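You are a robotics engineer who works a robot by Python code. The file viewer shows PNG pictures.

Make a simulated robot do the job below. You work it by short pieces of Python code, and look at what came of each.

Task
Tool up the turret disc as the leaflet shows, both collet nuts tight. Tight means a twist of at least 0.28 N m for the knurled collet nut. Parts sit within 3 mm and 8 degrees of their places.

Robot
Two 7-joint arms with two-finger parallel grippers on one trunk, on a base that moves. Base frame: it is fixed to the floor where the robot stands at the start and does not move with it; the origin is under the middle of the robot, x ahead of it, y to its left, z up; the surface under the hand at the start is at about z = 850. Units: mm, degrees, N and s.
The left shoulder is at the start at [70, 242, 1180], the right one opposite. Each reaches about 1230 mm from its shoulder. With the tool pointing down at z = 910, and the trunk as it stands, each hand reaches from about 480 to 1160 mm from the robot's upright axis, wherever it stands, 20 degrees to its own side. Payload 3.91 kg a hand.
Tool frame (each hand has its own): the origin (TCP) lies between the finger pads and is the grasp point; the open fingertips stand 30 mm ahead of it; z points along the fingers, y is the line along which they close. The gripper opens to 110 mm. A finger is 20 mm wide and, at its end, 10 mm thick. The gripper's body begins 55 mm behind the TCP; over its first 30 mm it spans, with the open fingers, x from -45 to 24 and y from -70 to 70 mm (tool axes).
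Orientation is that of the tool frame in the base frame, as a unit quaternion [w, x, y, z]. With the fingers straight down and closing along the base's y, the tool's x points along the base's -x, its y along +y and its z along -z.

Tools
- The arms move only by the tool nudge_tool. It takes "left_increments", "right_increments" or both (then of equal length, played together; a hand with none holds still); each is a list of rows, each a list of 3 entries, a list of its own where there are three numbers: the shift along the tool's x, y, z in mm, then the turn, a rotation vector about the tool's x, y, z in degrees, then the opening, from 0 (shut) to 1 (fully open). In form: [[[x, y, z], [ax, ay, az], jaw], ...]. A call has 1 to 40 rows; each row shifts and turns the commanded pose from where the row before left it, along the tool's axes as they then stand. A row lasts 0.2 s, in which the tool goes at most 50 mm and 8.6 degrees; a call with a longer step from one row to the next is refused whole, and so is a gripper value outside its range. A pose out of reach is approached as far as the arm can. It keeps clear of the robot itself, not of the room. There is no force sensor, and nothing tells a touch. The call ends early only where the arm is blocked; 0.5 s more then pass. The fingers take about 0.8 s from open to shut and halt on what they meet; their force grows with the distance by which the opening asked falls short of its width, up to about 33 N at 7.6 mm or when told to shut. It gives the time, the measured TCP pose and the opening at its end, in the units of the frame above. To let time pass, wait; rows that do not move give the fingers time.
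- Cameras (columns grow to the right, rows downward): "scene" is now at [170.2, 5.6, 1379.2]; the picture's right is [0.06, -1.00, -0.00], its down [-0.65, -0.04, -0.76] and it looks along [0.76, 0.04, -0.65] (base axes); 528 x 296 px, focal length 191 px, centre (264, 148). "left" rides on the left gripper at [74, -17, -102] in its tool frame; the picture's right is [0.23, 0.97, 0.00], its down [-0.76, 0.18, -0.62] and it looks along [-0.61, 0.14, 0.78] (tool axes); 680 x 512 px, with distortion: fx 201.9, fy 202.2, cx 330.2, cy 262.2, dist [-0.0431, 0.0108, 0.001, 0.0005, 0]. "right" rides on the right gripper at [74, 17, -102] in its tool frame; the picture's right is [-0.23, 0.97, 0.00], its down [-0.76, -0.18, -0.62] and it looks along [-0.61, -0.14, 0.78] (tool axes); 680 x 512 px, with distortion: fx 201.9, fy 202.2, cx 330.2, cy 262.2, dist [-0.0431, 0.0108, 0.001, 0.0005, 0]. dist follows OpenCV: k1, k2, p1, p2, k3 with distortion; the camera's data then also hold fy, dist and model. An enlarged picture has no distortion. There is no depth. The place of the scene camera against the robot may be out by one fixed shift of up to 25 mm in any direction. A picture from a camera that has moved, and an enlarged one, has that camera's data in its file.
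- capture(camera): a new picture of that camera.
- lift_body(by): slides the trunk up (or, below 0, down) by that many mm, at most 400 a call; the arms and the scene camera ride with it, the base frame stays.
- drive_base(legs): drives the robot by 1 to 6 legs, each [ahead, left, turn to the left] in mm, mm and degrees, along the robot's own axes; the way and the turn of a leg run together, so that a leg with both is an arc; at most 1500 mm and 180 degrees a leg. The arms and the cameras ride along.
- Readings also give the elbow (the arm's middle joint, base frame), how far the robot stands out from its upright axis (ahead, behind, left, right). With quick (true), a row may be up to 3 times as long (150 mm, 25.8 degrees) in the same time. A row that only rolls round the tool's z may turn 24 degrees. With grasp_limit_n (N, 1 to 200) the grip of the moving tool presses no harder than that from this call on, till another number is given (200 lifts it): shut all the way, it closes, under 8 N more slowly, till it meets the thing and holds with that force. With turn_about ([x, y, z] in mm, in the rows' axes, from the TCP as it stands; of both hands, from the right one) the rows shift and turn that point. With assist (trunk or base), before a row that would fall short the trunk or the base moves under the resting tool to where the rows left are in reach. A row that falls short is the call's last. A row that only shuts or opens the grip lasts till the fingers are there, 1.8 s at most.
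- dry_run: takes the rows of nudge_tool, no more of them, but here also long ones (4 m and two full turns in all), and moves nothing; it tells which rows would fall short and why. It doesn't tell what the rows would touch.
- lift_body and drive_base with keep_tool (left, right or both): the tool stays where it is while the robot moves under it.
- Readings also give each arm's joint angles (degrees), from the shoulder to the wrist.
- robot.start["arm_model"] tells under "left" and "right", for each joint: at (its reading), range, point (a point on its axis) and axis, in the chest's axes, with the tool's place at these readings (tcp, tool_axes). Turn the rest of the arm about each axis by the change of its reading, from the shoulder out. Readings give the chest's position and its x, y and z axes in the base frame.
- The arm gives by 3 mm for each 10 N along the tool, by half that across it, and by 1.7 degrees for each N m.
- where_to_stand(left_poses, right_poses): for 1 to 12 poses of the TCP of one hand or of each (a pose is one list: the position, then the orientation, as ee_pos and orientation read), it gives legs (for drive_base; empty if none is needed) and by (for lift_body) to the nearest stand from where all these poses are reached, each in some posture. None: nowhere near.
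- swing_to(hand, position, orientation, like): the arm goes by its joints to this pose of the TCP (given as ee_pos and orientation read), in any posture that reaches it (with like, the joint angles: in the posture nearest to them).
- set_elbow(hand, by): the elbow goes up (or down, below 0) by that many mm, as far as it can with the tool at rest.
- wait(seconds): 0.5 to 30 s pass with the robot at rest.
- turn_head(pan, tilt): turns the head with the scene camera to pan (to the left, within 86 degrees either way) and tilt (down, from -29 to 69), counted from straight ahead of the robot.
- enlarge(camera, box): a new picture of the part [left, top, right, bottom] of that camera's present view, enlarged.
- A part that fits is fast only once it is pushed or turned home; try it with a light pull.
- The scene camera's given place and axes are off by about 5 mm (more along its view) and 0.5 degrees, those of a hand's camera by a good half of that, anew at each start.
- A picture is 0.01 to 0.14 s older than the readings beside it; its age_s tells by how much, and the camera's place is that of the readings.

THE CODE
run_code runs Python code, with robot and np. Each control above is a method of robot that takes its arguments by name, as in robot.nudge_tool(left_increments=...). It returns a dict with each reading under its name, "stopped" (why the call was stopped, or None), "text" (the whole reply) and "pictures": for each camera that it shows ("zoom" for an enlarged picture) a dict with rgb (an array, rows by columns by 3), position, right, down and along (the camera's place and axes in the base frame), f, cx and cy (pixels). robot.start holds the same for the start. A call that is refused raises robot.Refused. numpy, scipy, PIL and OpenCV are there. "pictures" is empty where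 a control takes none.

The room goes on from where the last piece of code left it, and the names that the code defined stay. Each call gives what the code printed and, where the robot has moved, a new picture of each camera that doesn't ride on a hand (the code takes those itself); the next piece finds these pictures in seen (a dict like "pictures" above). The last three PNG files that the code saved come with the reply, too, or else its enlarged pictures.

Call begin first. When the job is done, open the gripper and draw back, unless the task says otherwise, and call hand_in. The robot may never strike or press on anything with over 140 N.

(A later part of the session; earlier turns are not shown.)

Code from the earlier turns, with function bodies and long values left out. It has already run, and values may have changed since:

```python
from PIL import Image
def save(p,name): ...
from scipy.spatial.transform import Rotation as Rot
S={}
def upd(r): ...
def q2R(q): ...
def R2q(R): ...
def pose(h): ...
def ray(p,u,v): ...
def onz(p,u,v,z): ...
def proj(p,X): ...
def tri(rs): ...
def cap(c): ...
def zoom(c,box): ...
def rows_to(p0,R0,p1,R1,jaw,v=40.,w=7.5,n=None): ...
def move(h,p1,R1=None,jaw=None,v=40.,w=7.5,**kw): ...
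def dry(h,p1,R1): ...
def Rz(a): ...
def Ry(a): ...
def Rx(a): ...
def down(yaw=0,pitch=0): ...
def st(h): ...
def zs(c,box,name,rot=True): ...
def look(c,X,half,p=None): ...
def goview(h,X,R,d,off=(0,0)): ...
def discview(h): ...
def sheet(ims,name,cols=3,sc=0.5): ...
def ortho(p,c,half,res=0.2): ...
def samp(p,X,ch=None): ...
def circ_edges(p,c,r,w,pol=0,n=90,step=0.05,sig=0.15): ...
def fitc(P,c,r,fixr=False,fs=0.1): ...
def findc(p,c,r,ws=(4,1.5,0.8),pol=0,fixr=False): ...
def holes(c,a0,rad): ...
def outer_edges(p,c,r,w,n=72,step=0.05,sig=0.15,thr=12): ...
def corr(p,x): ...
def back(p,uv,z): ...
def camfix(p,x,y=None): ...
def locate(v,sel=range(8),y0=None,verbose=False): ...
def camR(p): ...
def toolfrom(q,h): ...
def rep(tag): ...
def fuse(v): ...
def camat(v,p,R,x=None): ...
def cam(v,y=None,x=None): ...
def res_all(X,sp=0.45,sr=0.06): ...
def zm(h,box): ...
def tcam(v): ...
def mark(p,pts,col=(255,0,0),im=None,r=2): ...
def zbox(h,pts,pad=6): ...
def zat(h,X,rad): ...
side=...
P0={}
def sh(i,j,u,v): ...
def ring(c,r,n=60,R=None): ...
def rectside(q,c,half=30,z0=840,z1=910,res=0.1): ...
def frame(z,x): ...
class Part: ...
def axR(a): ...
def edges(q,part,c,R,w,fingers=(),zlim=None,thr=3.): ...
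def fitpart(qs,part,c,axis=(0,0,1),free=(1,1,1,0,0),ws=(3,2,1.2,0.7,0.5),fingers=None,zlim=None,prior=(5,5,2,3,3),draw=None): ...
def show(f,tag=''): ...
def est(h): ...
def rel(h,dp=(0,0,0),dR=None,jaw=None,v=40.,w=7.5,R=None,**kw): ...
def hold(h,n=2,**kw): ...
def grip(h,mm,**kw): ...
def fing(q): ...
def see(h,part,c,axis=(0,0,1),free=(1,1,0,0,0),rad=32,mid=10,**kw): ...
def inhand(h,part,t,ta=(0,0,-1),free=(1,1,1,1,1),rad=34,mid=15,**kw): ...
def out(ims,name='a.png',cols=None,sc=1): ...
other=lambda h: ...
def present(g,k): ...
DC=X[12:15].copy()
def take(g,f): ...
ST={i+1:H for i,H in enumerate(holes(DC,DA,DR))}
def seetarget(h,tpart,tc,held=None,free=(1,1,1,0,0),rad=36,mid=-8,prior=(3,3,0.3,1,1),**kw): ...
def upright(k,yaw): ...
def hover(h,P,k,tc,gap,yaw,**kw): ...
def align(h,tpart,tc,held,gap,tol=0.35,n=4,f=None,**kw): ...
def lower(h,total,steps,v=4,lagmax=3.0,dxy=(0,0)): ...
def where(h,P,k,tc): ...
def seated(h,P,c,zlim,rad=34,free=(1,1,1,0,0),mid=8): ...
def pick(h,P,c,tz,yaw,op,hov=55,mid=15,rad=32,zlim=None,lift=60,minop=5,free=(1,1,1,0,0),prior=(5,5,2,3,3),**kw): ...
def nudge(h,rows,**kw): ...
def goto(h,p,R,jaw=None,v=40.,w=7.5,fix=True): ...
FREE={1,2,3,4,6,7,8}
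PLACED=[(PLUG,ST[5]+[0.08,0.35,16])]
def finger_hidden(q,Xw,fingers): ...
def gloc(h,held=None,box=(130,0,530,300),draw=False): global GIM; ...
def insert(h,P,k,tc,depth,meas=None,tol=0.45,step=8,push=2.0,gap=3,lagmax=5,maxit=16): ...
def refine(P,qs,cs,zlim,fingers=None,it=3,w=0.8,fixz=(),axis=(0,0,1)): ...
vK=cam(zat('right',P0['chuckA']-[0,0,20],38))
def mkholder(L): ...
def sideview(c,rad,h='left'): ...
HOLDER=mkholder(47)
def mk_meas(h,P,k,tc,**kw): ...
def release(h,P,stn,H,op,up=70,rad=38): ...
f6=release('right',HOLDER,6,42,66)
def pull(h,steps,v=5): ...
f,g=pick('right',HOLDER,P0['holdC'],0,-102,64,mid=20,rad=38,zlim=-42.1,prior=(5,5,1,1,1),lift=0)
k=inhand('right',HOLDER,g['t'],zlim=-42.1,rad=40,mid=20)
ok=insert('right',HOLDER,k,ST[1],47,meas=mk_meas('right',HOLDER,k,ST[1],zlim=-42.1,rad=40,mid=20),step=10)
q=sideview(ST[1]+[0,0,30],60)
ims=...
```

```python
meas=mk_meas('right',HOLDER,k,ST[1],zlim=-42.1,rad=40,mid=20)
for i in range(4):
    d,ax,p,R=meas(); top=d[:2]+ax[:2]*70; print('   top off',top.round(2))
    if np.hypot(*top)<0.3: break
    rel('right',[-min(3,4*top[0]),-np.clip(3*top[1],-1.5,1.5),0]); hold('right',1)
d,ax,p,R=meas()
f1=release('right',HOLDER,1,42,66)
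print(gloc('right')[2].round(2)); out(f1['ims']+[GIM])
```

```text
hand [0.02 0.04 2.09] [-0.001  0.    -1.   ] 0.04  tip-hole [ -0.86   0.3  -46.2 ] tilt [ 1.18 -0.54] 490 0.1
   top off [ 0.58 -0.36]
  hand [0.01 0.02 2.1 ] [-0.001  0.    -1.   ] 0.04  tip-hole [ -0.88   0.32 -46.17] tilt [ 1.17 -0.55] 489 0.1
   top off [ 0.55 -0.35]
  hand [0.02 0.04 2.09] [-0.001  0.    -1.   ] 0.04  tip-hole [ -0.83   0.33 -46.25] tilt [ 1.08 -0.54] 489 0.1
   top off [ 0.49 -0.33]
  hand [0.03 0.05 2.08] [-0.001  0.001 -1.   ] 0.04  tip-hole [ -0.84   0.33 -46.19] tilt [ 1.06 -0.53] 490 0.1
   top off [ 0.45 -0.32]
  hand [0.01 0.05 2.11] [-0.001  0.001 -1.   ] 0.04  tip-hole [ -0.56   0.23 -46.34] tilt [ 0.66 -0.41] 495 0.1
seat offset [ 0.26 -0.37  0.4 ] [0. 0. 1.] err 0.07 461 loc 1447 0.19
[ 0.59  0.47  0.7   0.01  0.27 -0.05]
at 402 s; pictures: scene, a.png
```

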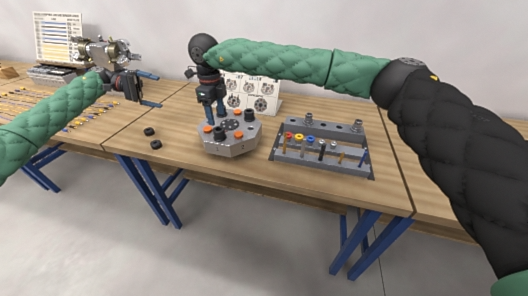

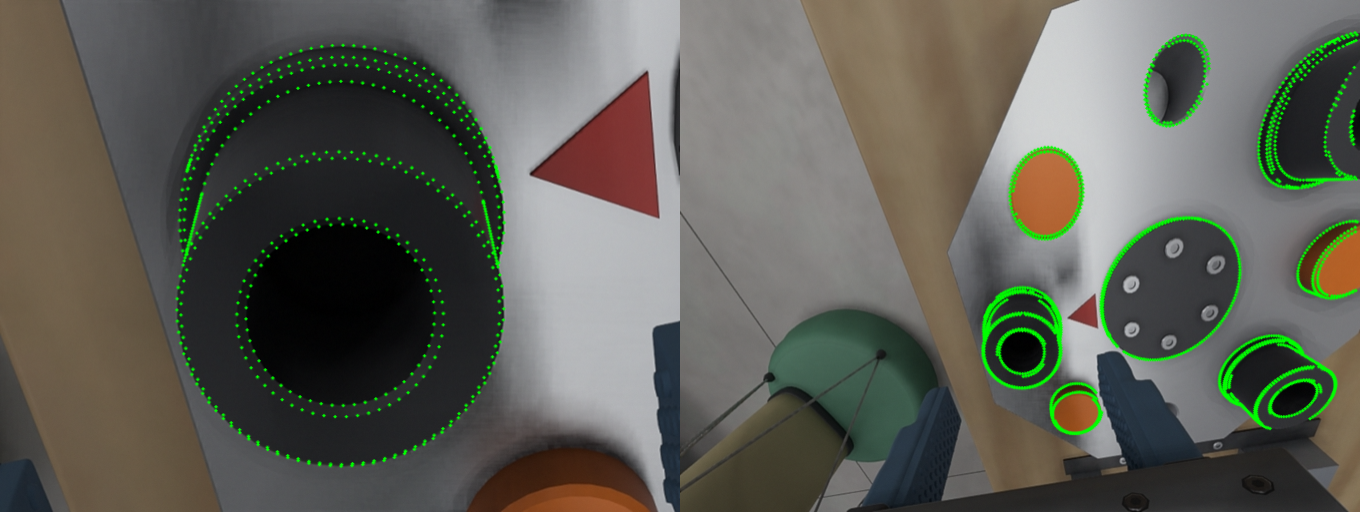

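```python
def insert(h,P,k,tc,depth,meas=None,tol=0.45,step=8,push=2.0,gap=3,lagmax=5,maxit=14,seat_tol=1.0,natt=6):
    meas=meas or (lambda: where(h,P,k,tc))
    for i in range(natt):
        d,ax,p,R=meas(); tilt=np.degrees(np.hypot(*ax[:2]))
        assert np.hypot(*d[:2])<5
        if np.hypot(*d[:2])<tol and d[2]<gap+2 and tilt<0.35: break
        if i==natt-1: break
        dR=Rot.from_rotvec(np.cross(ax,[0,0,1])).as_matrix() if tilt>0.25 else np.eye(3)
        arm=tc+d-p; gain=0.8 if i<2 else 0.55; m=-d*np.array([gain,gain,1])+[0,0,gap]
        if abs(m[2])<1.5: m[2]=0
        rel(h,m-(dR@arm-arm),dR,R=R,v=8); hold(h,1)
    zc=d[2]; acc=np.zeros(2)
    for i in range(maxit):
        lag=d[2]-zc
        if d[2]<-depth+seat_tol and lag>push-1.0: print('  seated, lag %.1f'%lag); return True
        if zc<=-depth-push-1.5 and lag<1.0: print('  no seat felt'); return False
        e=d[:2] if d[2]>-5 else d[:2]+ax[:2]*max(0,p[2]-20-(tc[2]+d[2]))
        if lag>2.5 and d[2]>-depth+seat_tol:
            print('  held up, lag %.1f'%lag)
            if lag>lagmax+2: return False
            dz=0 if (lag>4 or d[2]>-5) else -1.5; xy=-1.2*e
        else:
            dz=-min(step if d[2]<-4 else 6.5,max(1.5,zc+depth+push)); xy=-0.6*e if np.hypot(*e)>0.25 else np.zeros(2)
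        xy=np.clip(acc+xy,-3,3)-acc; acc+=xy
        rel(h,[xy[0],xy[1],dz],R=R,v=4); hold(h,1); zc+=dz
        d,ax,p,R=meas()
    return False
def mkchuck(L=47): return Part([(9,-28),(12.3,0),(14.7,0),(15.7,-1),(15.7,-26),(19.5,-26),(20,-26.5),(20,-36),(24.2,-36),(25,-37),(25,-44),(12.5,-44),(12.5,-42-L),(10.5,-44-L),(0,-44-L),(0,-28)],skip=(0,))
CHUCK=mkchuck()
P0['chuckA']=np.array([915.3,-141.6,944.]); P0['chuckB']=np.array([871.8,-341,944.])
goto('right',[760,200,1090],down(-102),fix=False)
goto('right',P0['chuckA']+[0,0,130],down(-102),fix=False)
goto('right',P0['chuckA']+[0,0,50],down(-102))
vK2=cam(zat('right',P0['chuckA']-[0,0,20],38))
ims=[]
for q in (vK2,vK,cam(side[0])):
    f=fitpart(q,CHUCK,P0['chuckA'],zlim=-44.1,prior=(5,5,1,1,1)); show(f); ims+=f['ims']
C2,cs=refine(CHUCK,[vK2,vK,cam(side[0])],[P0['chuckA']]*3,-44.5,w=0.8); print(np.array(cs).round(1))
out(ims+[vK2['rgb']])
```

```text
c [ 915.16 -141.92  944.54] a [0. 0. 1.] err 0.09 n 564/580
 c [ 915.5  -141.92  943.53] a [0. 0. 1.] err 0.07 n 490/509
 c [ 914.15 -141.14  944.35] a [0. 0. 1.] err 0.09 n 508/567
[[9.0, -28.0], [12.46, 0.0], [14.83, 0.0], [15.61, -0.94], [15.56, -26.15], [19.61, -26.01], [19.82, -26.85], [19.83, -36.07], [24.21, -35.99], [24.89, -37.03], [24.37, -44.51], [12.5, -44.0], [12.5, -89.0], [10.5, -91.0], [0.0, -91.0], [0.0, -28.0]]
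[[ 915.2 -141.9  944.5]
 [ 915.5 -141.9  943.4]
 [ 914.1 -141.1  944.4]]
at 407 s; pictures: scene, a.png
```

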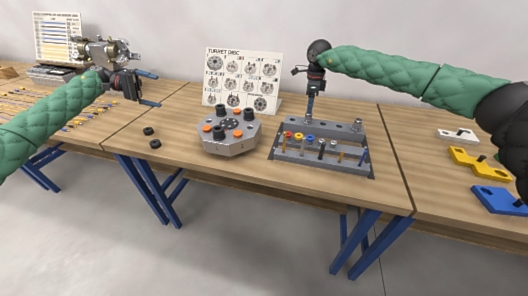

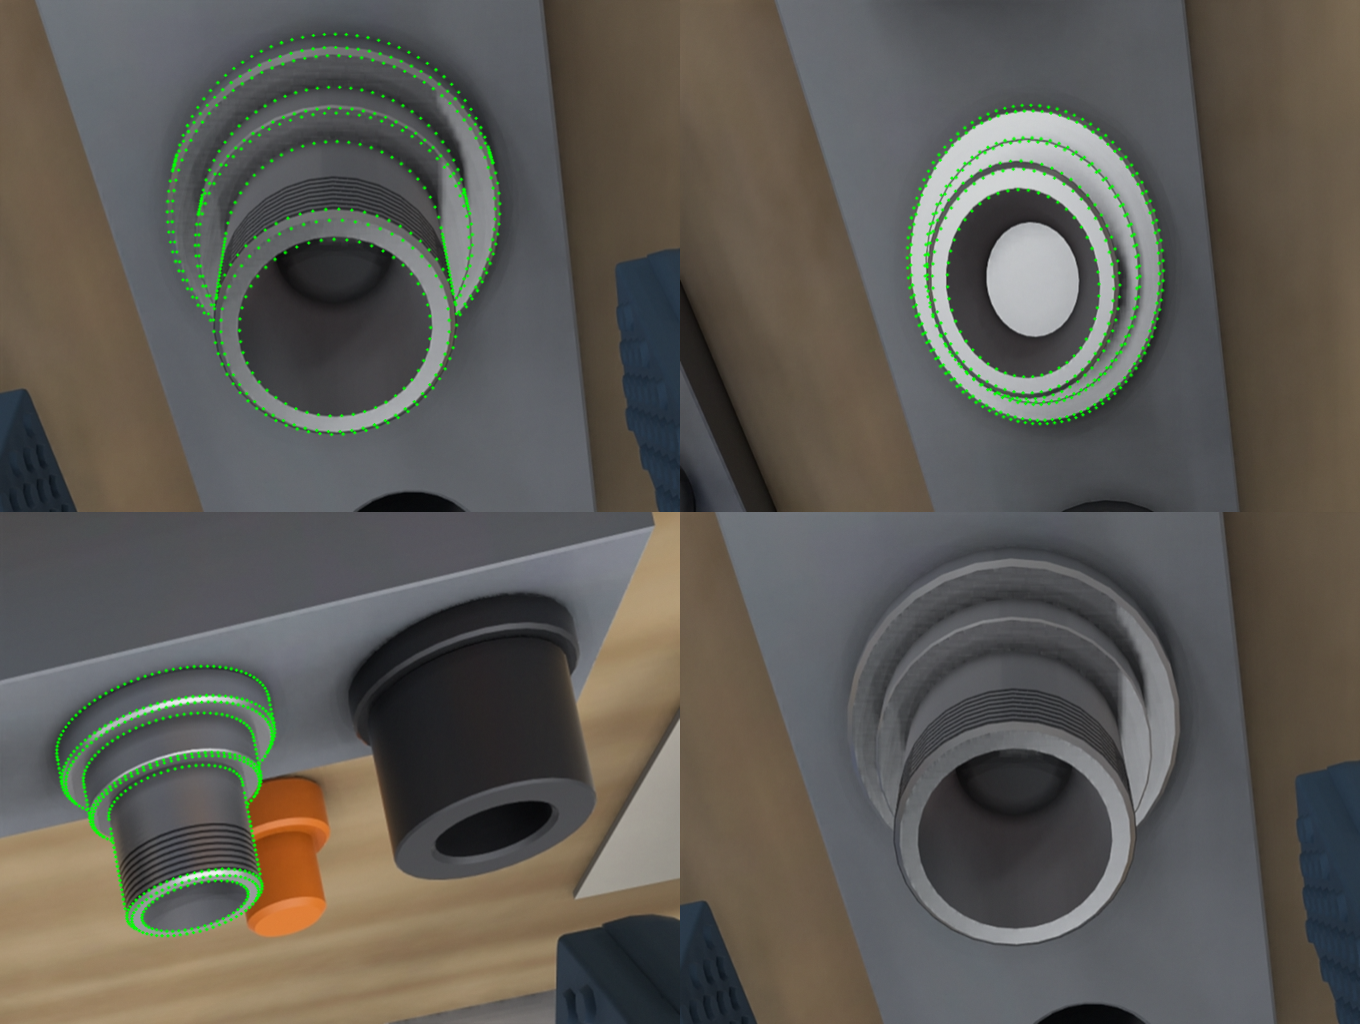

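```python
def mkchuck(H=45,L=47,r=15.6,rt=14.7): return Part([(7.5,-34),(12.5,0),(rt,0),(r,-1),(r,18-H),(19.5,18-H),(20,17.5-H),(20,8-H),(24.2,8-H),(25,7-H),(25,-H),(12.5,-H),(12.5,2-H-L),(10.5,-H-L),(0,-H-L),(0,-34)],skip=(0,))
for H in(44,44.5,45,45.5,46):
    fs=[fitpart(q,mkchuck(H),P0['chuckA'],zlim=-H-.1,prior=(5,5,1,1,1)) for q in (vK2,vK,cam(side[0]))]
    print(H,[(round(f['err'],3),round(f['c'][2],1)) for f in fs])
CH=45; CHUCK=mkchuck(CH); P0['chuckA'][2]=P0['chuckB'][2]=945
f,g=pick('right',CHUCK,P0['chuckA'],6,-102,56,mid=20,rad=38,zlim=-CH-.1,prior=(5,5,1,1,1),lift=0)
pull('right',[5,10,15,20]); rel('right',[0,0,100])
k=inhand('right',CHUCK,g['t'],zlim=-CH-.1,rad=40,mid=22); show(k)
hover('right',CHUCK,k,ST[7],80,-40,fix=False); hover('right',CHUCK,k,ST[7],20,-40,v=15)
k=inhand('right',CHUCK,k['c'],k['a'],zlim=-CH-.1,rad=40,mid=22); show(k)
p,R=est('right'); c=p+R@k['c']; a=R@k['a']
q=sideview(c-45*a,65); f=fitpart(q,CHUCK,c,a,free=(1,1,1,1,1),prior=(2,2,2,1,1)); show(f); print(c,a)
Image.fromarray(rectside(q,f['c'],40,f['c'][2]-110,f['c'][2]+10,0.15)).save('b.png'); out(f['ims']+k['ims'])
```

```text
44 [(0.086, np.float64(944.3)), (0.064, np.float64(943.6)), (0.084, np.float64(944.3))]
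44.5 [(0.103, np.float64(944.3)), (0.066, np.float64(943.8)), (0.105, np.float64(943.2))]
45 [(0.123, np.float64(944.2)), (0.066, np.float64(944.1)), (0.082, np.float64(944.0))]
45.5 [(0.134, np.float64(944.1)), (0.076, np.float64(944.4)), (0.124, np.float64(942.7))]
46 [(0.141, np.float64(943.9)), (0.088, np.float64(944.6)), (0.183, np.float64(940.6))]
hover c [ 914.69 -141.66  944.14] a [0. 0. 1.] err 0.11 n 571/582
 at grip [2.44 0.47 5.68] err 0.11
 at grip [-1.   -0.34  5.46] err 0.11
 open 30.9
  up [-0.7  0.2  3.2] [13.7, 3.7, 1177.4]
  up [-1.4  1.  15.4] [13.8, 3.6, 1177.4]
  up [-0.1  1.8 31.4] [13.7, 3.7, 1177.4]
  up [-1.1 -1.7 50.3] [12.5, 2.4, 1179.9]
 c [-1.04  0.06  6.02] a [ 0.008  0.003 -1.   ] err 0.09 n 401/404
 c [-0.91  0.08  5.83] a [ 0.008  0.003 -1.   ] err 0.09 n 390/403
 c [ 856.25  281.23 1039.63] a [ 0.009 -0.014  1.   ] err 0.19 n 504/649
[ 855.02454251  287.54475108 1041.04181564] [0.00915812 0.00061959 0.99995787]
at 426 s; pictures: scene, b.png, a.png
```

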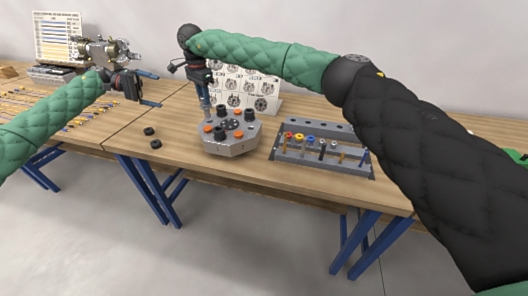

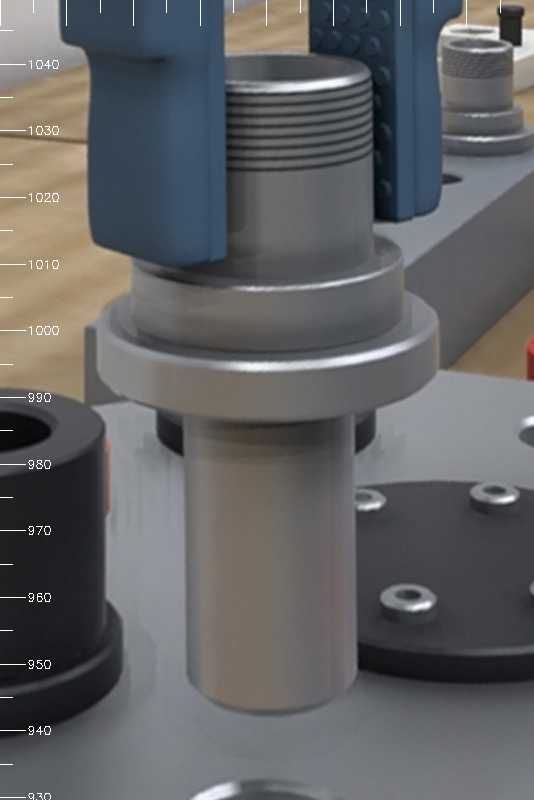

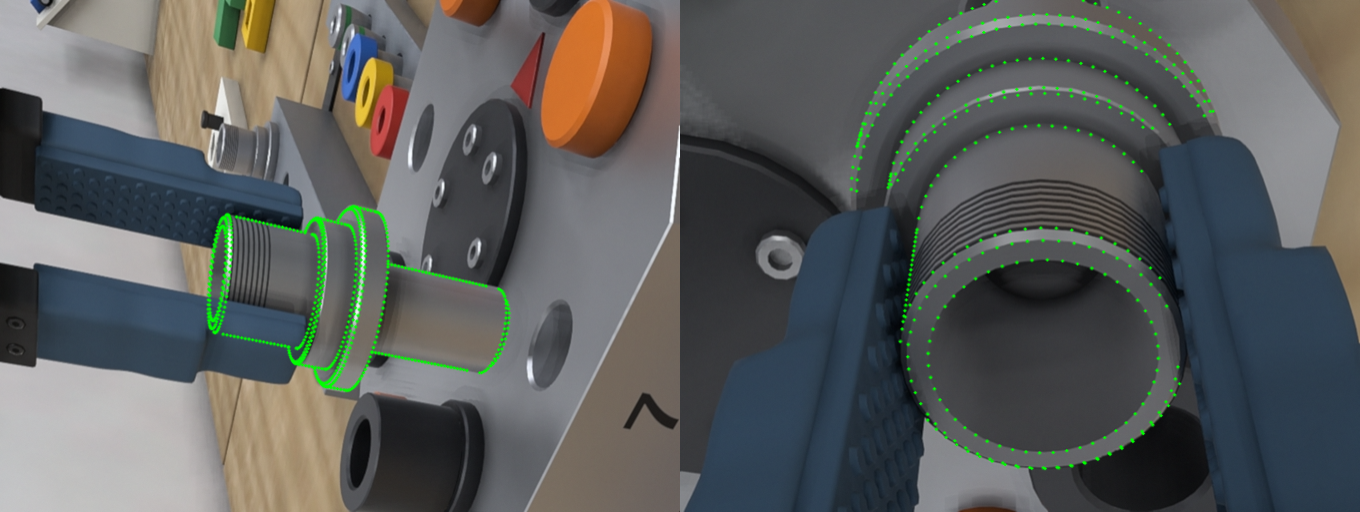

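```python
CH=44; CHUCK=mkchuck(CH,48); P0['chuckB'][2]=944
k=inhand('right',CHUCK,k['c'],k['a'],zlim=-CH-.1,rad=42,mid=22); show(k)
ok=insert('right',CHUCK,k,ST[7],48,meas=mk_meas('right',CHUCK,k,ST[7],zlim=-CH-.1,rad=42,mid=22),step=10)
q=sideview(ST[7]+[0,0,30],60); ims=[q['rgb'],GIM]
if ok: f7=release('right',CHUCK,7,CH,56); ims+=f7['ims']
out(ims,cols=3,sc=0.8)
```

```text
c [-0.81  0.09  5.68] a [ 0.002  0.001 -1.   ] err 0.07 n 379/402
  hand [-0.79  0.12  5.62] [ 0.002  0.001 -1.   ] 0.07  tip-hole [-0.29  3.03 21.47] tilt [ 0.74 -0.37] 1189 0.2
  hand [-0.82  0.08  5.7 ] [ 0.002  0.001 -1.   ] 0.07  tip-hole [1.01 0.5  1.89] tilt [-0.1  0.3] 1158 0.18
  hand [-0.79  0.1   5.56] [ 0.002  0.    -1.   ] 0.07  tip-hole [0.39 0.94 2.61] tilt [-0.01 -0.2 ] 1147 0.18
  hand [-0.8   0.09  5.64] [ 0.002  0.001 -1.   ] 0.07  tip-hole [-0.07  0.16  2.09] tilt [-0.   -0.19] 1154 0.19
  hand [-0.8   0.12  5.64] [ 0.003  0.001 -1.   ] 0.07  tip-hole [ 0.09 -0.3  -4.24] tilt [-0.15 -0.22] 1155 0.17
  hand [-0.77  0.11  5.54] [ 0.003  0.    -1.   ] 0.07  tip-hole [  0.54   0.07 -13.5 ] tilt [-0.09 -0.39] 1097 0.16
  hand [-0.81  0.08  5.7 ] [ 0.002  0.001 -1.   ] 0.07  tip-hole [  0.14   0.28 -24.43] tilt [-0.16 -0.19] 1002 0.16
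  hand [-0.78  0.11  5.56] [ 0.003  0.    -1.   ] 0.07  tip-hole [  0.26   0.49 -34.28] tilt [-0.24 -0.19] 940 0.13
  hand [-0.79  0.09  5.63] [ 0.004  0.    -1.   ] 0.07  tip-hole [  0.41   0.51 -43.83] tilt [-0.38 -0.17] 881 0.14
  hand [-0.79  0.1   5.66] [ 0.004  0.001 -1.   ] 0.07  tip-hole [  0.27   0.44 -47.53] tilt [-0.16 -0.14] 881 0.14
  seated, lag 2.5
seat offset [0.37 0.17 1.04] [0. 0. 1.] err 0.08 541 loc 1618 0.2
at 440 s; pictures: scene, a.png
```

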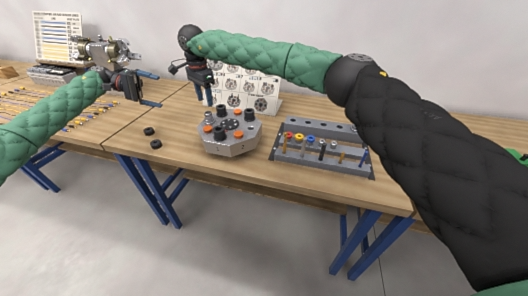

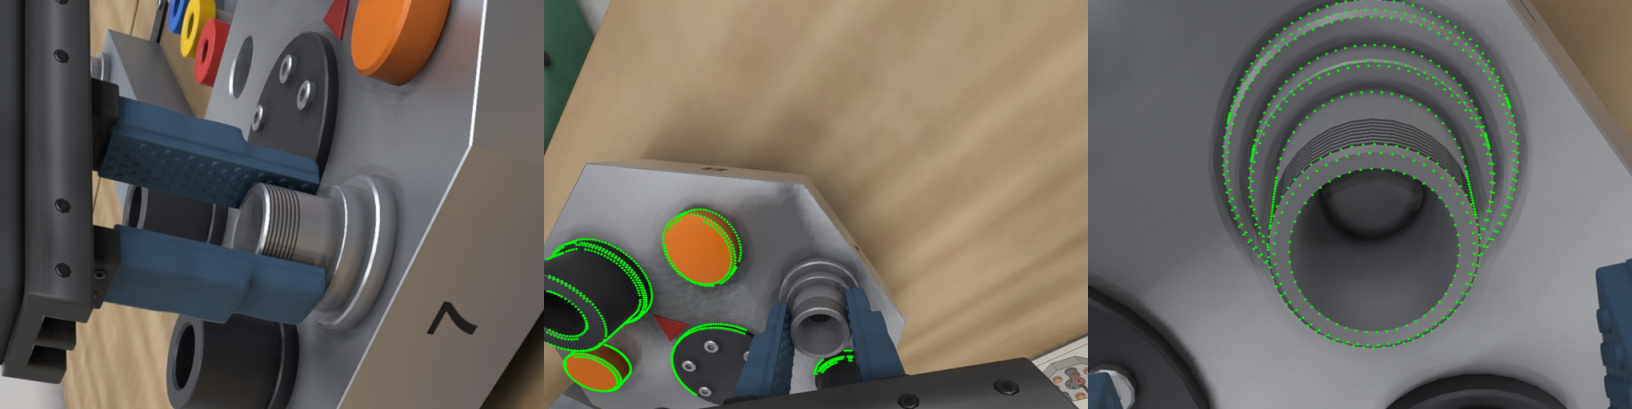

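```python
goto('right',[855,280,1100],down(-50),fix=False)
goto('right',P0['chuckB']+[0,0,130],down(-102),fix=False)
f,g=pick('right',CHUCK,P0['chuckB'],6,-102,56,mid=20,rad=38,zlim=-CH-.1,prior=(5,5,1,1,1),lift=0)
pull('right',[5,10,15,20]); rel('right',[0,0,100])
k=inhand('right',CHUCK,g['t'],zlim=-CH-.1,rad=42,mid=22); show(k)
hover('right',CHUCK,k,ST[3],80,-30,fix=False); hover('right',CHUCK,k,ST[3],12,-30,v=15)
ok=insert('right',CHUCK,k,ST[3],48,meas=mk_meas('right',CHUCK,k,ST[3],zlim=-CH-.1,rad=42,mid=22),step=10)
q=sideview(ST[3]+[0,0,30],60); ims=[q['rgb'],GIM]
if ok: f3=release('right',CHUCK,3,CH,56); ims+=f3['ims']
out(ims,cols=3,sc=0.8)
```

```text
hover c [ 872.17 -341.5   945.04] a [0. 0. 1.] err 0.08 n 555/580
 at grip [2.38 0.91 5.41] err 0.08
 at grip [-0.79 -0.01  5.15] err 0.07
 open 30.9
  up [ 0.4 -0.   4. ] [12.2, 1.6, 1180.5]
  up [ 1.   0.3 16.4] [11.5, 2.8, 1183.3]
  up [-0.9  0.3 30.8] [11.4, 2.7, 1183.3]
  up [ 0.8 -0.7 51.3] [11.4, 2.7, 1183.3]
 c [-0.94  0.06  4.87] a [-0.01  -0.002 -1.   ] err 0.06 n 381/401
  hand [-0.8   0.13  4.4 ] [-0.008 -0.002 -1.   ] 0.07  tip-hole [ 0.67  0.19 11.56] tilt [-0.1  -0.42] 1630 0.18
  hand [-0.79  0.15  4.39] [-0.008 -0.002 -1.   ] 0.07  tip-hole [-0.31 -0.57  3.62] tilt [0.34 0.3 ] 1351 0.22
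  hand [-0.82  0.11  4.47] [-0.008 -0.002 -1.   ] 0.06  tip-hole [-0.9   0.36  3.24] tilt [-0.02 -0.06] 1369 0.22
  hand [-0.8   0.11  4.37] [-0.008 -0.002 -1.   ] 0.07  tip-hole [0.29 0.44 3.16] tilt [ 0.01 -0.12] 1355 0.22
  hand [-0.79  0.15  4.38] [-0.008 -0.002 -1.   ] 0.06  tip-hole [0.34 0.38 3.17] tilt [ 0.01 -0.09] 1366 0.22
  hand [-0.78  0.15  4.38] [-0.008 -0.001 -1.   ] 0.07  tip-hole [0.32 0.36 3.19] tilt [ 0.01 -0.08] 1365 0.22
  hand [-0.83  0.1   4.4 ] [-0.008 -0.002 -1.   ] 0.06  tip-hole [-0.1   0.2  -2.54] tilt [-0.03 -0.08] 1272 0.2
  hand [-0.78  0.13  4.37] [-0.007 -0.002 -1.   ] 0.06  tip-hole [ 0.42 -0.45 -8.68] tilt [-0.29 -0.04] 1195 0.18
  hand [-0.8   0.09  4.4 ] [-0.006 -0.001 -1.   ] 0.06  tip-hole [  0.37  -0.1  -18.65] tilt [-0.25  0.09] 1053 0.17
  hand [-0.79  0.12  4.41] [-0.006 -0.001 -1.   ] 0.06  tip-hole [  0.3   -0.29 -28.29] tilt [0.04 0.18] 777 0.17
  hand [-0.8  0.1  4.4] [-0.006 -0.001 -1.   ] 0.06  tip-hole [  0.67  -0.67 -38.13] tilt [0.02 0.35] 699 0.18
  hand [-0.78  0.13  4.35] [-0.005 -0.    -1.   ] 0.07  tip-hole [  0.59  -0.87 -47.01] tilt [-0.33  0.58] 537 0.14
  seated, lag 2.8
seat offset [ 0.24 -0.33  0.55] [0. 0. 1.] err 0.08 518 loc 1718 0.19
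at 477 s; pictures: scene, a.png
```

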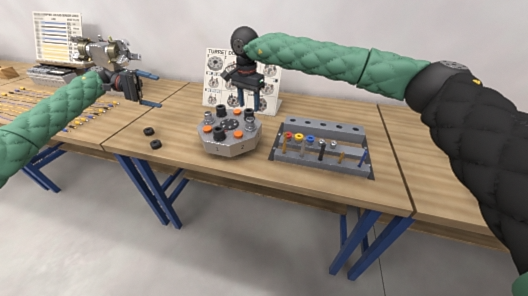

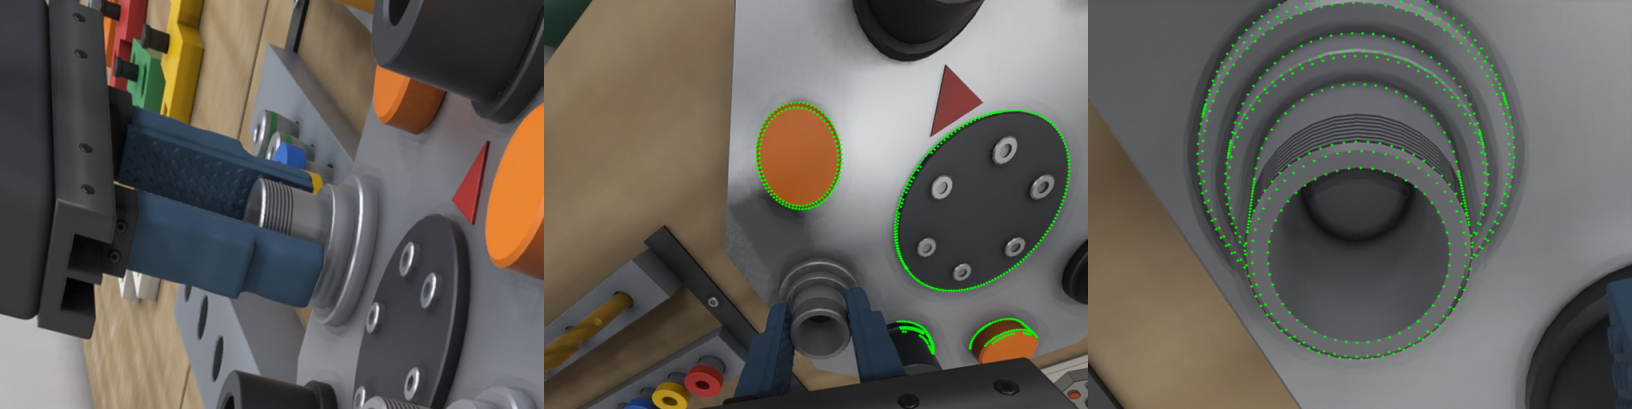

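```python
def mksleeve(rb,L=34,hh=12): return Part([(rb,-hh-L),(rb,-1),(rb+1,0),(16.4,0),(17,-0.6),(17,-hh),(12.5,-hh),(12.5,2-hh-L),(10.5,-hh-L)],skip=(0,))
P0.update(red=np.array([818.3,-48.5,902]),yel=np.array([808.5,-93.5,902]),blue=np.array([798.6,-138.5,902]),col1=np.array([788.6,-183.6,896]),col2=np.array([779,-228.6,896]))
goto('right',[815,100,1080],down(-40),fix=False)
goto('right',P0['blue']+[0,0,170],down(-102),fix=False)
goto('right',P0['blue']+[0,0,75],down(-102))
ims=[];SL={}
vS={n:cam(zat('right',P0[n]-[0,0,12],28)) for n in('yel','blue','col1','col2')}
for n,rb in(('blue',8.3),('yel',7.3),('red',6.3)):
    SL[n]=mksleeve(rb); qs=([vS[n]] if n in vS else [])+[cam(side[2])]
    for q in qs:
        f=fitpart(q,SL[n],P0[n],zlim=-28,prior=(5,5,2,1,1)); show(f,n); ims+=f['ims']
    refine(SL[n],qs,[f['c']]*len(qs),-28)
out(ims+[vS['col1']['rgb']],cols=3,sc=0.8)
```

```text
blue c [ 798.21 -138.82  902.74] a [0. 0. 1.] err 0.04 n 235/251
blue c [ 798.03 -138.34  901.32] a [0. 0. 1.] err 0.09 n 228/243
[[8.3, -46.0], [8.24, -1.08], [9.24, 0.0], [16.59, 0.0], [17.04, -0.71], [17.02, -11.55], [12.5, -12.0], [12.5, -44.0], [10.5, -46.0]]
yel c [808.04 -93.62 902.69] a [0. 0. 1.] err 0.04 n 233/235
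yel c [807.78 -93.15 901.43] a [0. 0. 1.] err 0.08 n 196/237
[[7.3, -46.0], [7.21, -1.06], [8.23, 0.0], [16.84, 0.0], [17.01, -0.75], [16.98, -11.61], [12.5, -12.0], [12.5, -44.0], [10.5, -46.0]]
red c [817.32 -48.03 901.66] a [0. 0. 1.] err 0.08 n 220/229
[[6.3, -46.0], [6.2, -1.07], [7.19, 0.0], [16.5, 0.0], [17.01, -0.7], [16.92, -11.56], [12.5, -12.0], [12.5, -44.0], [10.5, -46.0]]
at 482 s; pictures: scene, a.png
```

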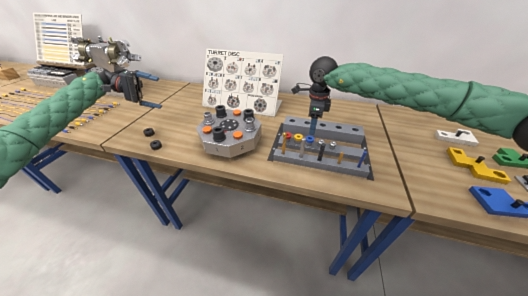

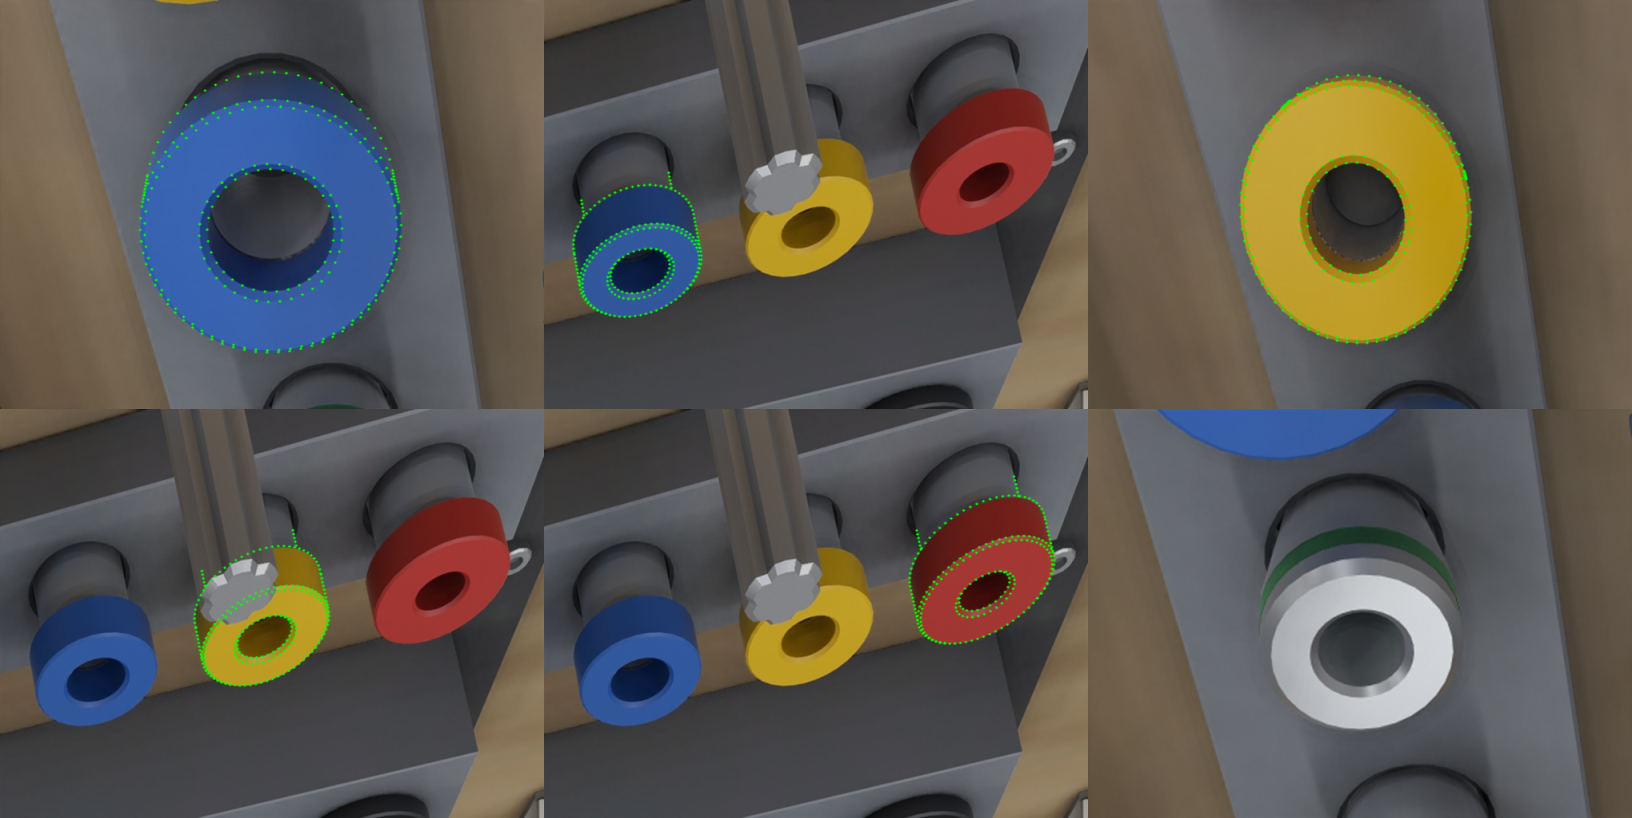

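```python
def mksleeve(rb,L=34,hh=12): return Part([(rb,-hh-L),(rb,-1.05),(rb+1,0),(16.5,0),(17,-0.65),(17,0.5-hh),(16.5,-hh),(12.5,-hh),(12.5,1.5-hh-L),(11,-hh-L)],skip=(0,6))
SL={n:mksleeve(rb) for n,rb in(('blue',8.22),('yel',7.22),('red',6.22))}
def top_of(stn): 
    return max([c for P,c in PLACED if np.linalg.norm((c-ST[stn])[:2])<5],key=lambda c:c[2]).copy()
f,g=pick('right',SL['blue'],P0['blue'],19.5,-102,54,hov=60,mid=12,rad=30,zlim=-28,prior=(5,5,1,1,1),lift=0)
pull('right',[5,10,15]); rel('right',[0,0,130])
k=inhand('right',SL['blue'],g['t'],zlim=-40,rad=32,mid=15); show(k)
T=top_of(6)
hover('right',SL['blue'],k,T,50,-57,fix=False); hover('right',SL['blue'],k,T,18,-57,v=15)
k=inhand('right',SL['blue'],k['c'],k['a'],zlim=-40,rad=32,mid=15); show(k)
p,R=est('right'); c=p+R@k['c']; a=R@k['a']
q=sideview(c-30*a,50); f=fitpart(q,SL['blue'],c,a,free=(1,1,1,1,1),zlim=-40,prior=(1,1,2,1,1),fingers=[(p,R,S['right_opening'])]); show(f); print(c,a)
Image.fromarray(rectside(q,f['c'],30,f['c'][2]-75,f['c'][2]+10,0.1)).save('b.png'); out(f['ims']+k['ims'])
```

```text
hover c [ 798.01 -138.6   902.4 ] a [0. 0. 1.] err 0.03 n 230/250
 at grip [-1.44 -0.61 18.55] err 0.04
 at grip [-0.18 -1.14 20.06] err 0.04
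 open 33.3
  up [1.6 1.  4.1] [12.6, 3.0, 1184.0]
  up [-1.  -1.1 13.1] [12.6, 3.0, 1184.0]
  up [-1.   0.6 29.9] [13.2, 3.1, 1185.4]
 c [-0.21  0.27 19.36] a [-0.026  0.026 -0.999] err 0.04 n 213/217
 c [-0.    0.17 21.37] a [-0.028  0.012 -1.   ] err 0.03 n 211/218
 c [ 914.2   245.6  1030.66] a [-0.013 -0.013  1.   ] err 0.05 n 207/209
[ 912.61315652  245.64589324 1031.49554998] [-0.01044088 -0.01304348  0.99986042]
at 500 s; pictures: scene, b.png, a.png
```

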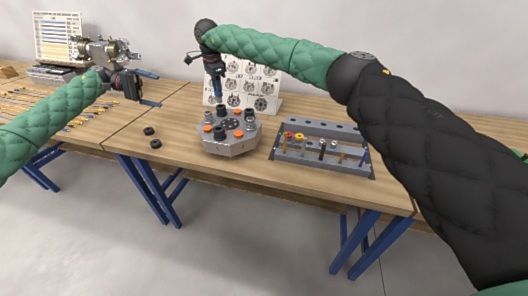

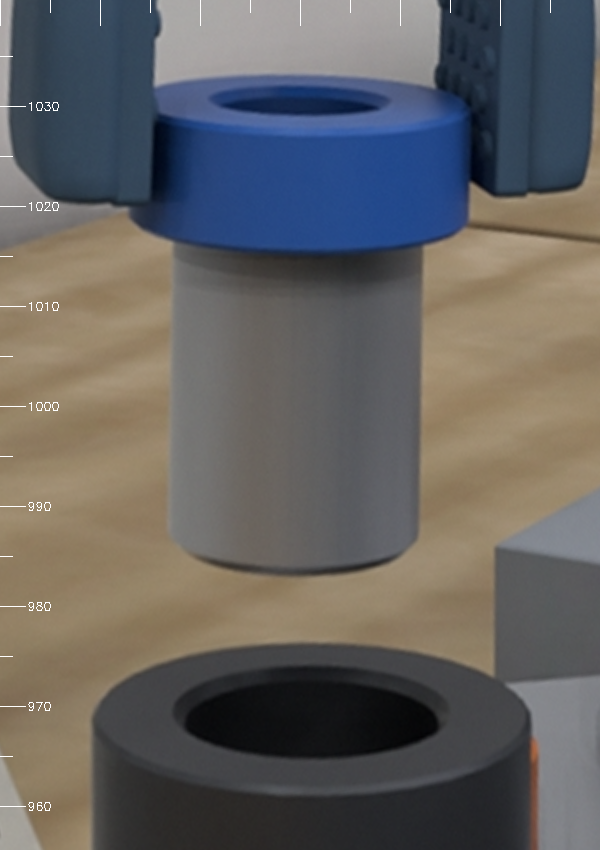

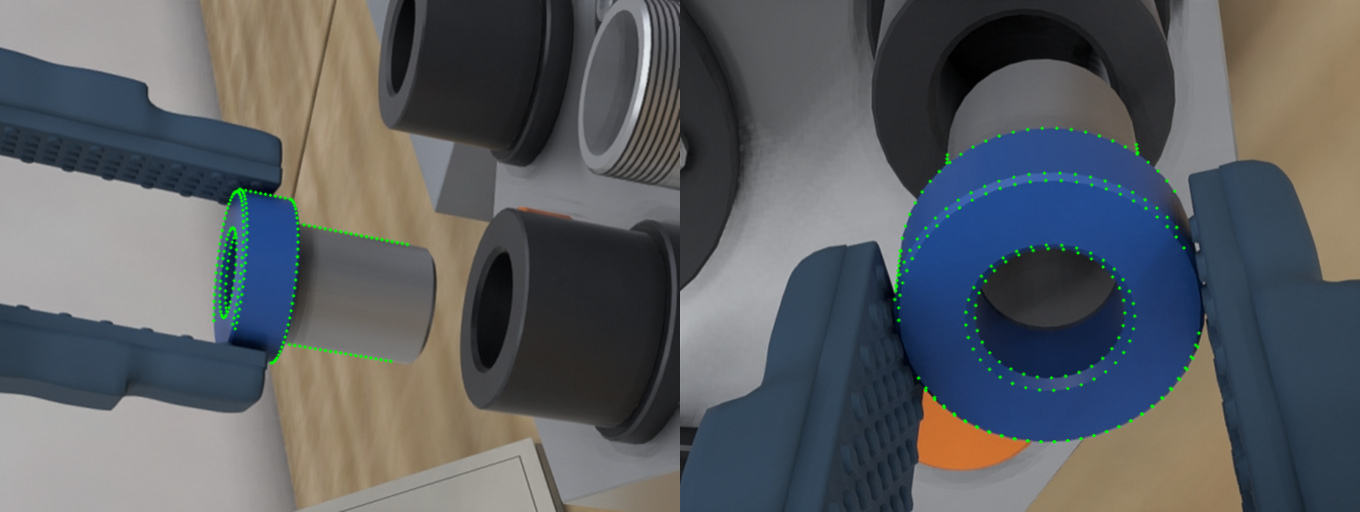

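```python
SL={n:mksleeve(rb,33) for n,rb in(('blue',8.22),('yel',7.22),('red',6.22))}
def release2(h,P,T,H,op,up=60,rad=30,zl=None):
    grip(h,op); rel(h,[0,0,up],v=20); hold(h,1)
    f=seated(h,P,T+[0,0,H],-H-0.1 if zl is None else zl,rad=rad,mid=H/2); PLACED.append((P,np.r_[f['c'][:2],T[2]+H])); return f
ok=insert('right',SL['blue'],k,T,33,meas=mk_meas('right',SL['blue'],k,T,zlim=-30,rad=32,mid=15),step=10,natt=4)
q=sideview(T+[0,0,10],50); ims=[q['rgb'],GIM]
if ok: fb=release2('right',SL['blue'],T,12,54); ims+=fb['ims']
out(ims,cols=3,sc=0.8)
```

```text
hand [ 0.01  0.2  21.37] [-0.028  0.011 -1.   ] 0.03  tip-hole [ 1.74  1.94 16.35] tilt [-0.41 -0.97] 2612 0.25
  hand [-0.01  0.15 21.44] [-0.029  0.01  -1.   ] 0.03  tip-hole [-1.03  0.45  3.29] tilt [ 0.11 -0.02] 2527 0.23
  hand [-0.    0.18 21.44] [-0.029  0.011 -1.   ] 0.03  tip-hole [-0.23 -0.26  2.78] tilt [ 0.13 -0.03] 2524 0.23
  hand [ 0.07  0.18 21.37] [-0.021  0.011 -1.   ] 0.03  tip-hole [ 0.55  0.55 -4.44] tilt [-0.02  0.39] 2442 0.22
  hand [ 0.04  0.18 21.36] [-0.029  0.011 -1.   ] 0.03  tip-hole [ -0.03  -0.27 -14.31] tilt [ 0.07 -0.09] 2338 0.21
  hand [ 0.11  0.2  21.16] [-0.028  0.013 -1.   ] 0.03  tip-hole [ -0.33   0.21 -23.31] tilt [-0.    0.21] 2219 0.21
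  hand [ 0.04  0.17 21.22] [-0.031  0.012 -0.999] 0.03  tip-hole [  0.14   0.59 -32.77] tilt [ 0.27 -0.03] 2013 0.2
  hand [ 0.03  0.17 21.25] [-0.031  0.012 -0.999] 0.03  tip-hole [  0.03   0.6  -32.79] tilt [ 0.23 -0.07] 2014 0.19
  seated, lag 2.4
seat offset [0.14 0.53 0.45] [0. 0. 1.] err 0.04 240 loc 2756 0.26
at 510 s; pictures: scene, a.png
```

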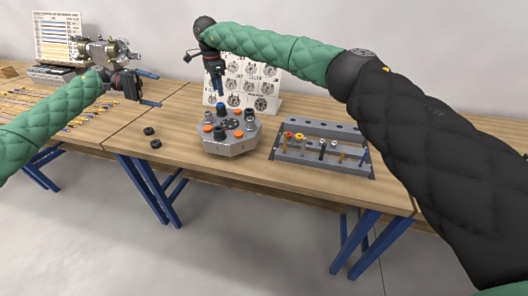

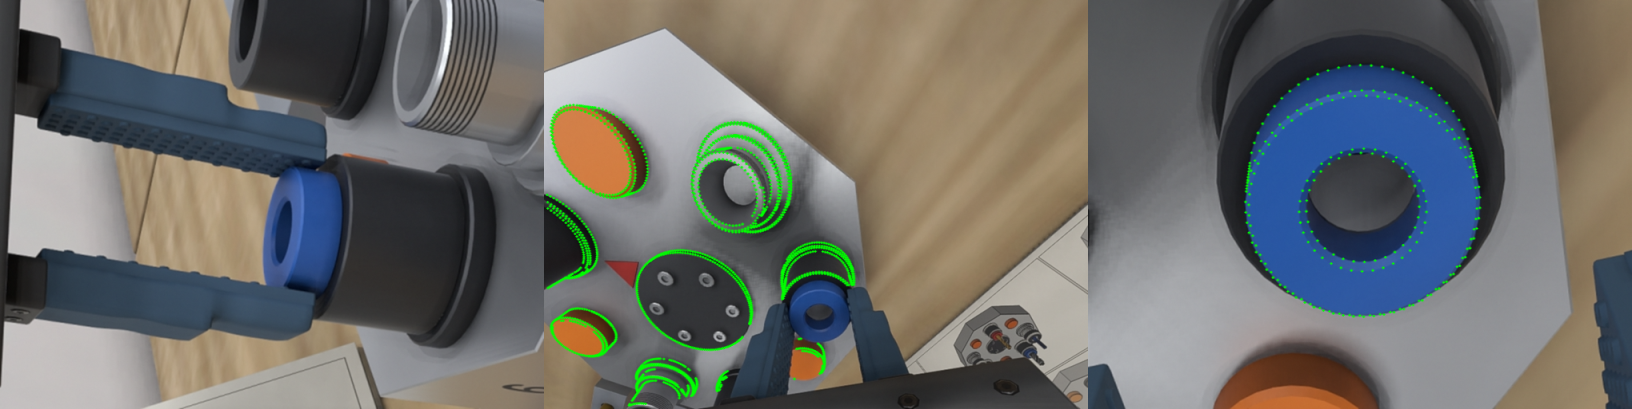

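```python
def do_sleeve(n,stn,yaw):
    p,R=pose('right'); goto('right',[p[0],p[1],1090],R,fix=False)
    goto('right',P0[n]+[0,0,180],down(-102),fix=False)
    f,g=pick('right',SL[n],P0[n],19,-102,54,hov=60,mid=12,rad=30,zlim=-28,prior=(5,5,1,1,1),lift=0)
    pull('right',[5,10,15]); rel('right',[0,0,130])
    k=inhand('right',SL[n],g['t'],zlim=-46,rad=34,mid=18); show(k)
    T=top_of(stn)
    hover('right',SL[n],k,T,45,yaw,fix=False); hover('right',SL[n],k,T,12,yaw,v=15)
    k=inhand('right',SL[n],k['c'],k['a'],zlim=-46,rad=34,mid=18); show(k); ims=k['ims']
    ok=insert('right',SL[n],k,T,33,meas=mk_meas('right',SL[n],k,T,zlim=-30,rad=32,mid=15),step=10,natt=5)
    q=sideview(T+[0,0,10],50); ims+=[q['rgb']]
    if ok: fb=release2('right',SL[n],T,12,54); ims+=fb['ims']
    out(ims,cols=3,sc=0.8); return ok,k,T
ok,k,T=do_sleeve('yel',4,-102)
```

```text
hover c [806.88 -93.98 902.02] a [0. 0. 1.] err 0.04 n 222/242
 at grip [ 1.09  0.01 21.6 ] err 0.04
 at grip [-0.89 -0.46 18.71] err 0.03
 open 33.5
  up [0.5 0.7 5.9] [13.3, 3.3, 1174.7]
  up [-0.1  2.2 15.9] [13.4, 3.4, 1174.7]
  up [-1.1 -0.8 30.2] [13.3, 3.3, 1174.7]
 c [-0.77  0.13 18.4 ] a [ 0.008  0.003 -1.   ] err 0.03 n 234/236
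 c [-0.67  0.14 18.2 ] a [ 0.007  0.003 -1.   ] err 0.03 n 234/235
  hand [-0.66  0.11 18.18] [ 0.004  0.003 -1.   ] 0.03  tip-hole [ 1.2  -0.71 12.11] tilt [-0.11 -0.36] 2322 0.24
  hand [-0.63  0.15 18.14] [ 0.003  0.002 -1.   ] 0.03  tip-hole [1.29 0.38 3.52] tilt [-0.15 -0.4 ] 2197 0.23
  hand [-0.62  0.15 18.07] [ 0.004  0.003 -1.   ] 0.03  tip-hole [0.63 0.91 3.29] tilt [-0.09  0.2 ] 2187 0.23
  hand [-0.66  0.12 18.18] [ 0.004  0.003 -1.   ] 0.03  tip-hole [-1.  -0.4  4.2] tilt [-0.12  0.19] 2177 0.23
  hand [-0.63  0.16 18.17] [ 0.003  0.003 -1.   ] 0.03  tip-hole [-0.49 -0.25  3.79] tilt [-0.11  0.15] 2171 0.23
  hand [-0.62  0.16 18.14] [ 0.003  0.002 -1.   ] 0.03  tip-hole [ 0.16 -0.16 -1.91] tilt [-0.16  0.25] 1909 0.22
  hand [-0.62  0.15 18.14] [ 0.003  0.002 -1.   ] 0.03  tip-hole [-0.06 -0.13 -9.17] tilt [-0.14  0.31] 1772 0.19
  hand [-0.66  0.12 18.23] [ 0.003  0.002 -1.   ] 0.03  tip-hole [  0.71  -0.12 -19.5 ] tilt [-0.16  0.31] 1595 0.16
  hand [-0.62  0.15 18.15] [-0.     0.001 -1.   ] 0.03  tip-hole [  0.51  -0.11 -27.88] tilt [-0.34  0.14] 1467 0.13
  hand [-0.67  0.15 18.13] [-0.003  0.002 -1.   ] 0.03  tip-hole [ -0.02  -0.04 -32.44] tilt [-0.33 -0.06] 1266 0.13
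  seated, lag 2.6
seat offset [ 0.07 -0.27  0.57] [0. 0. 1.] err 0.04 243 loc 2600 0.27
at 541 s; pictures: scene, a.png
```

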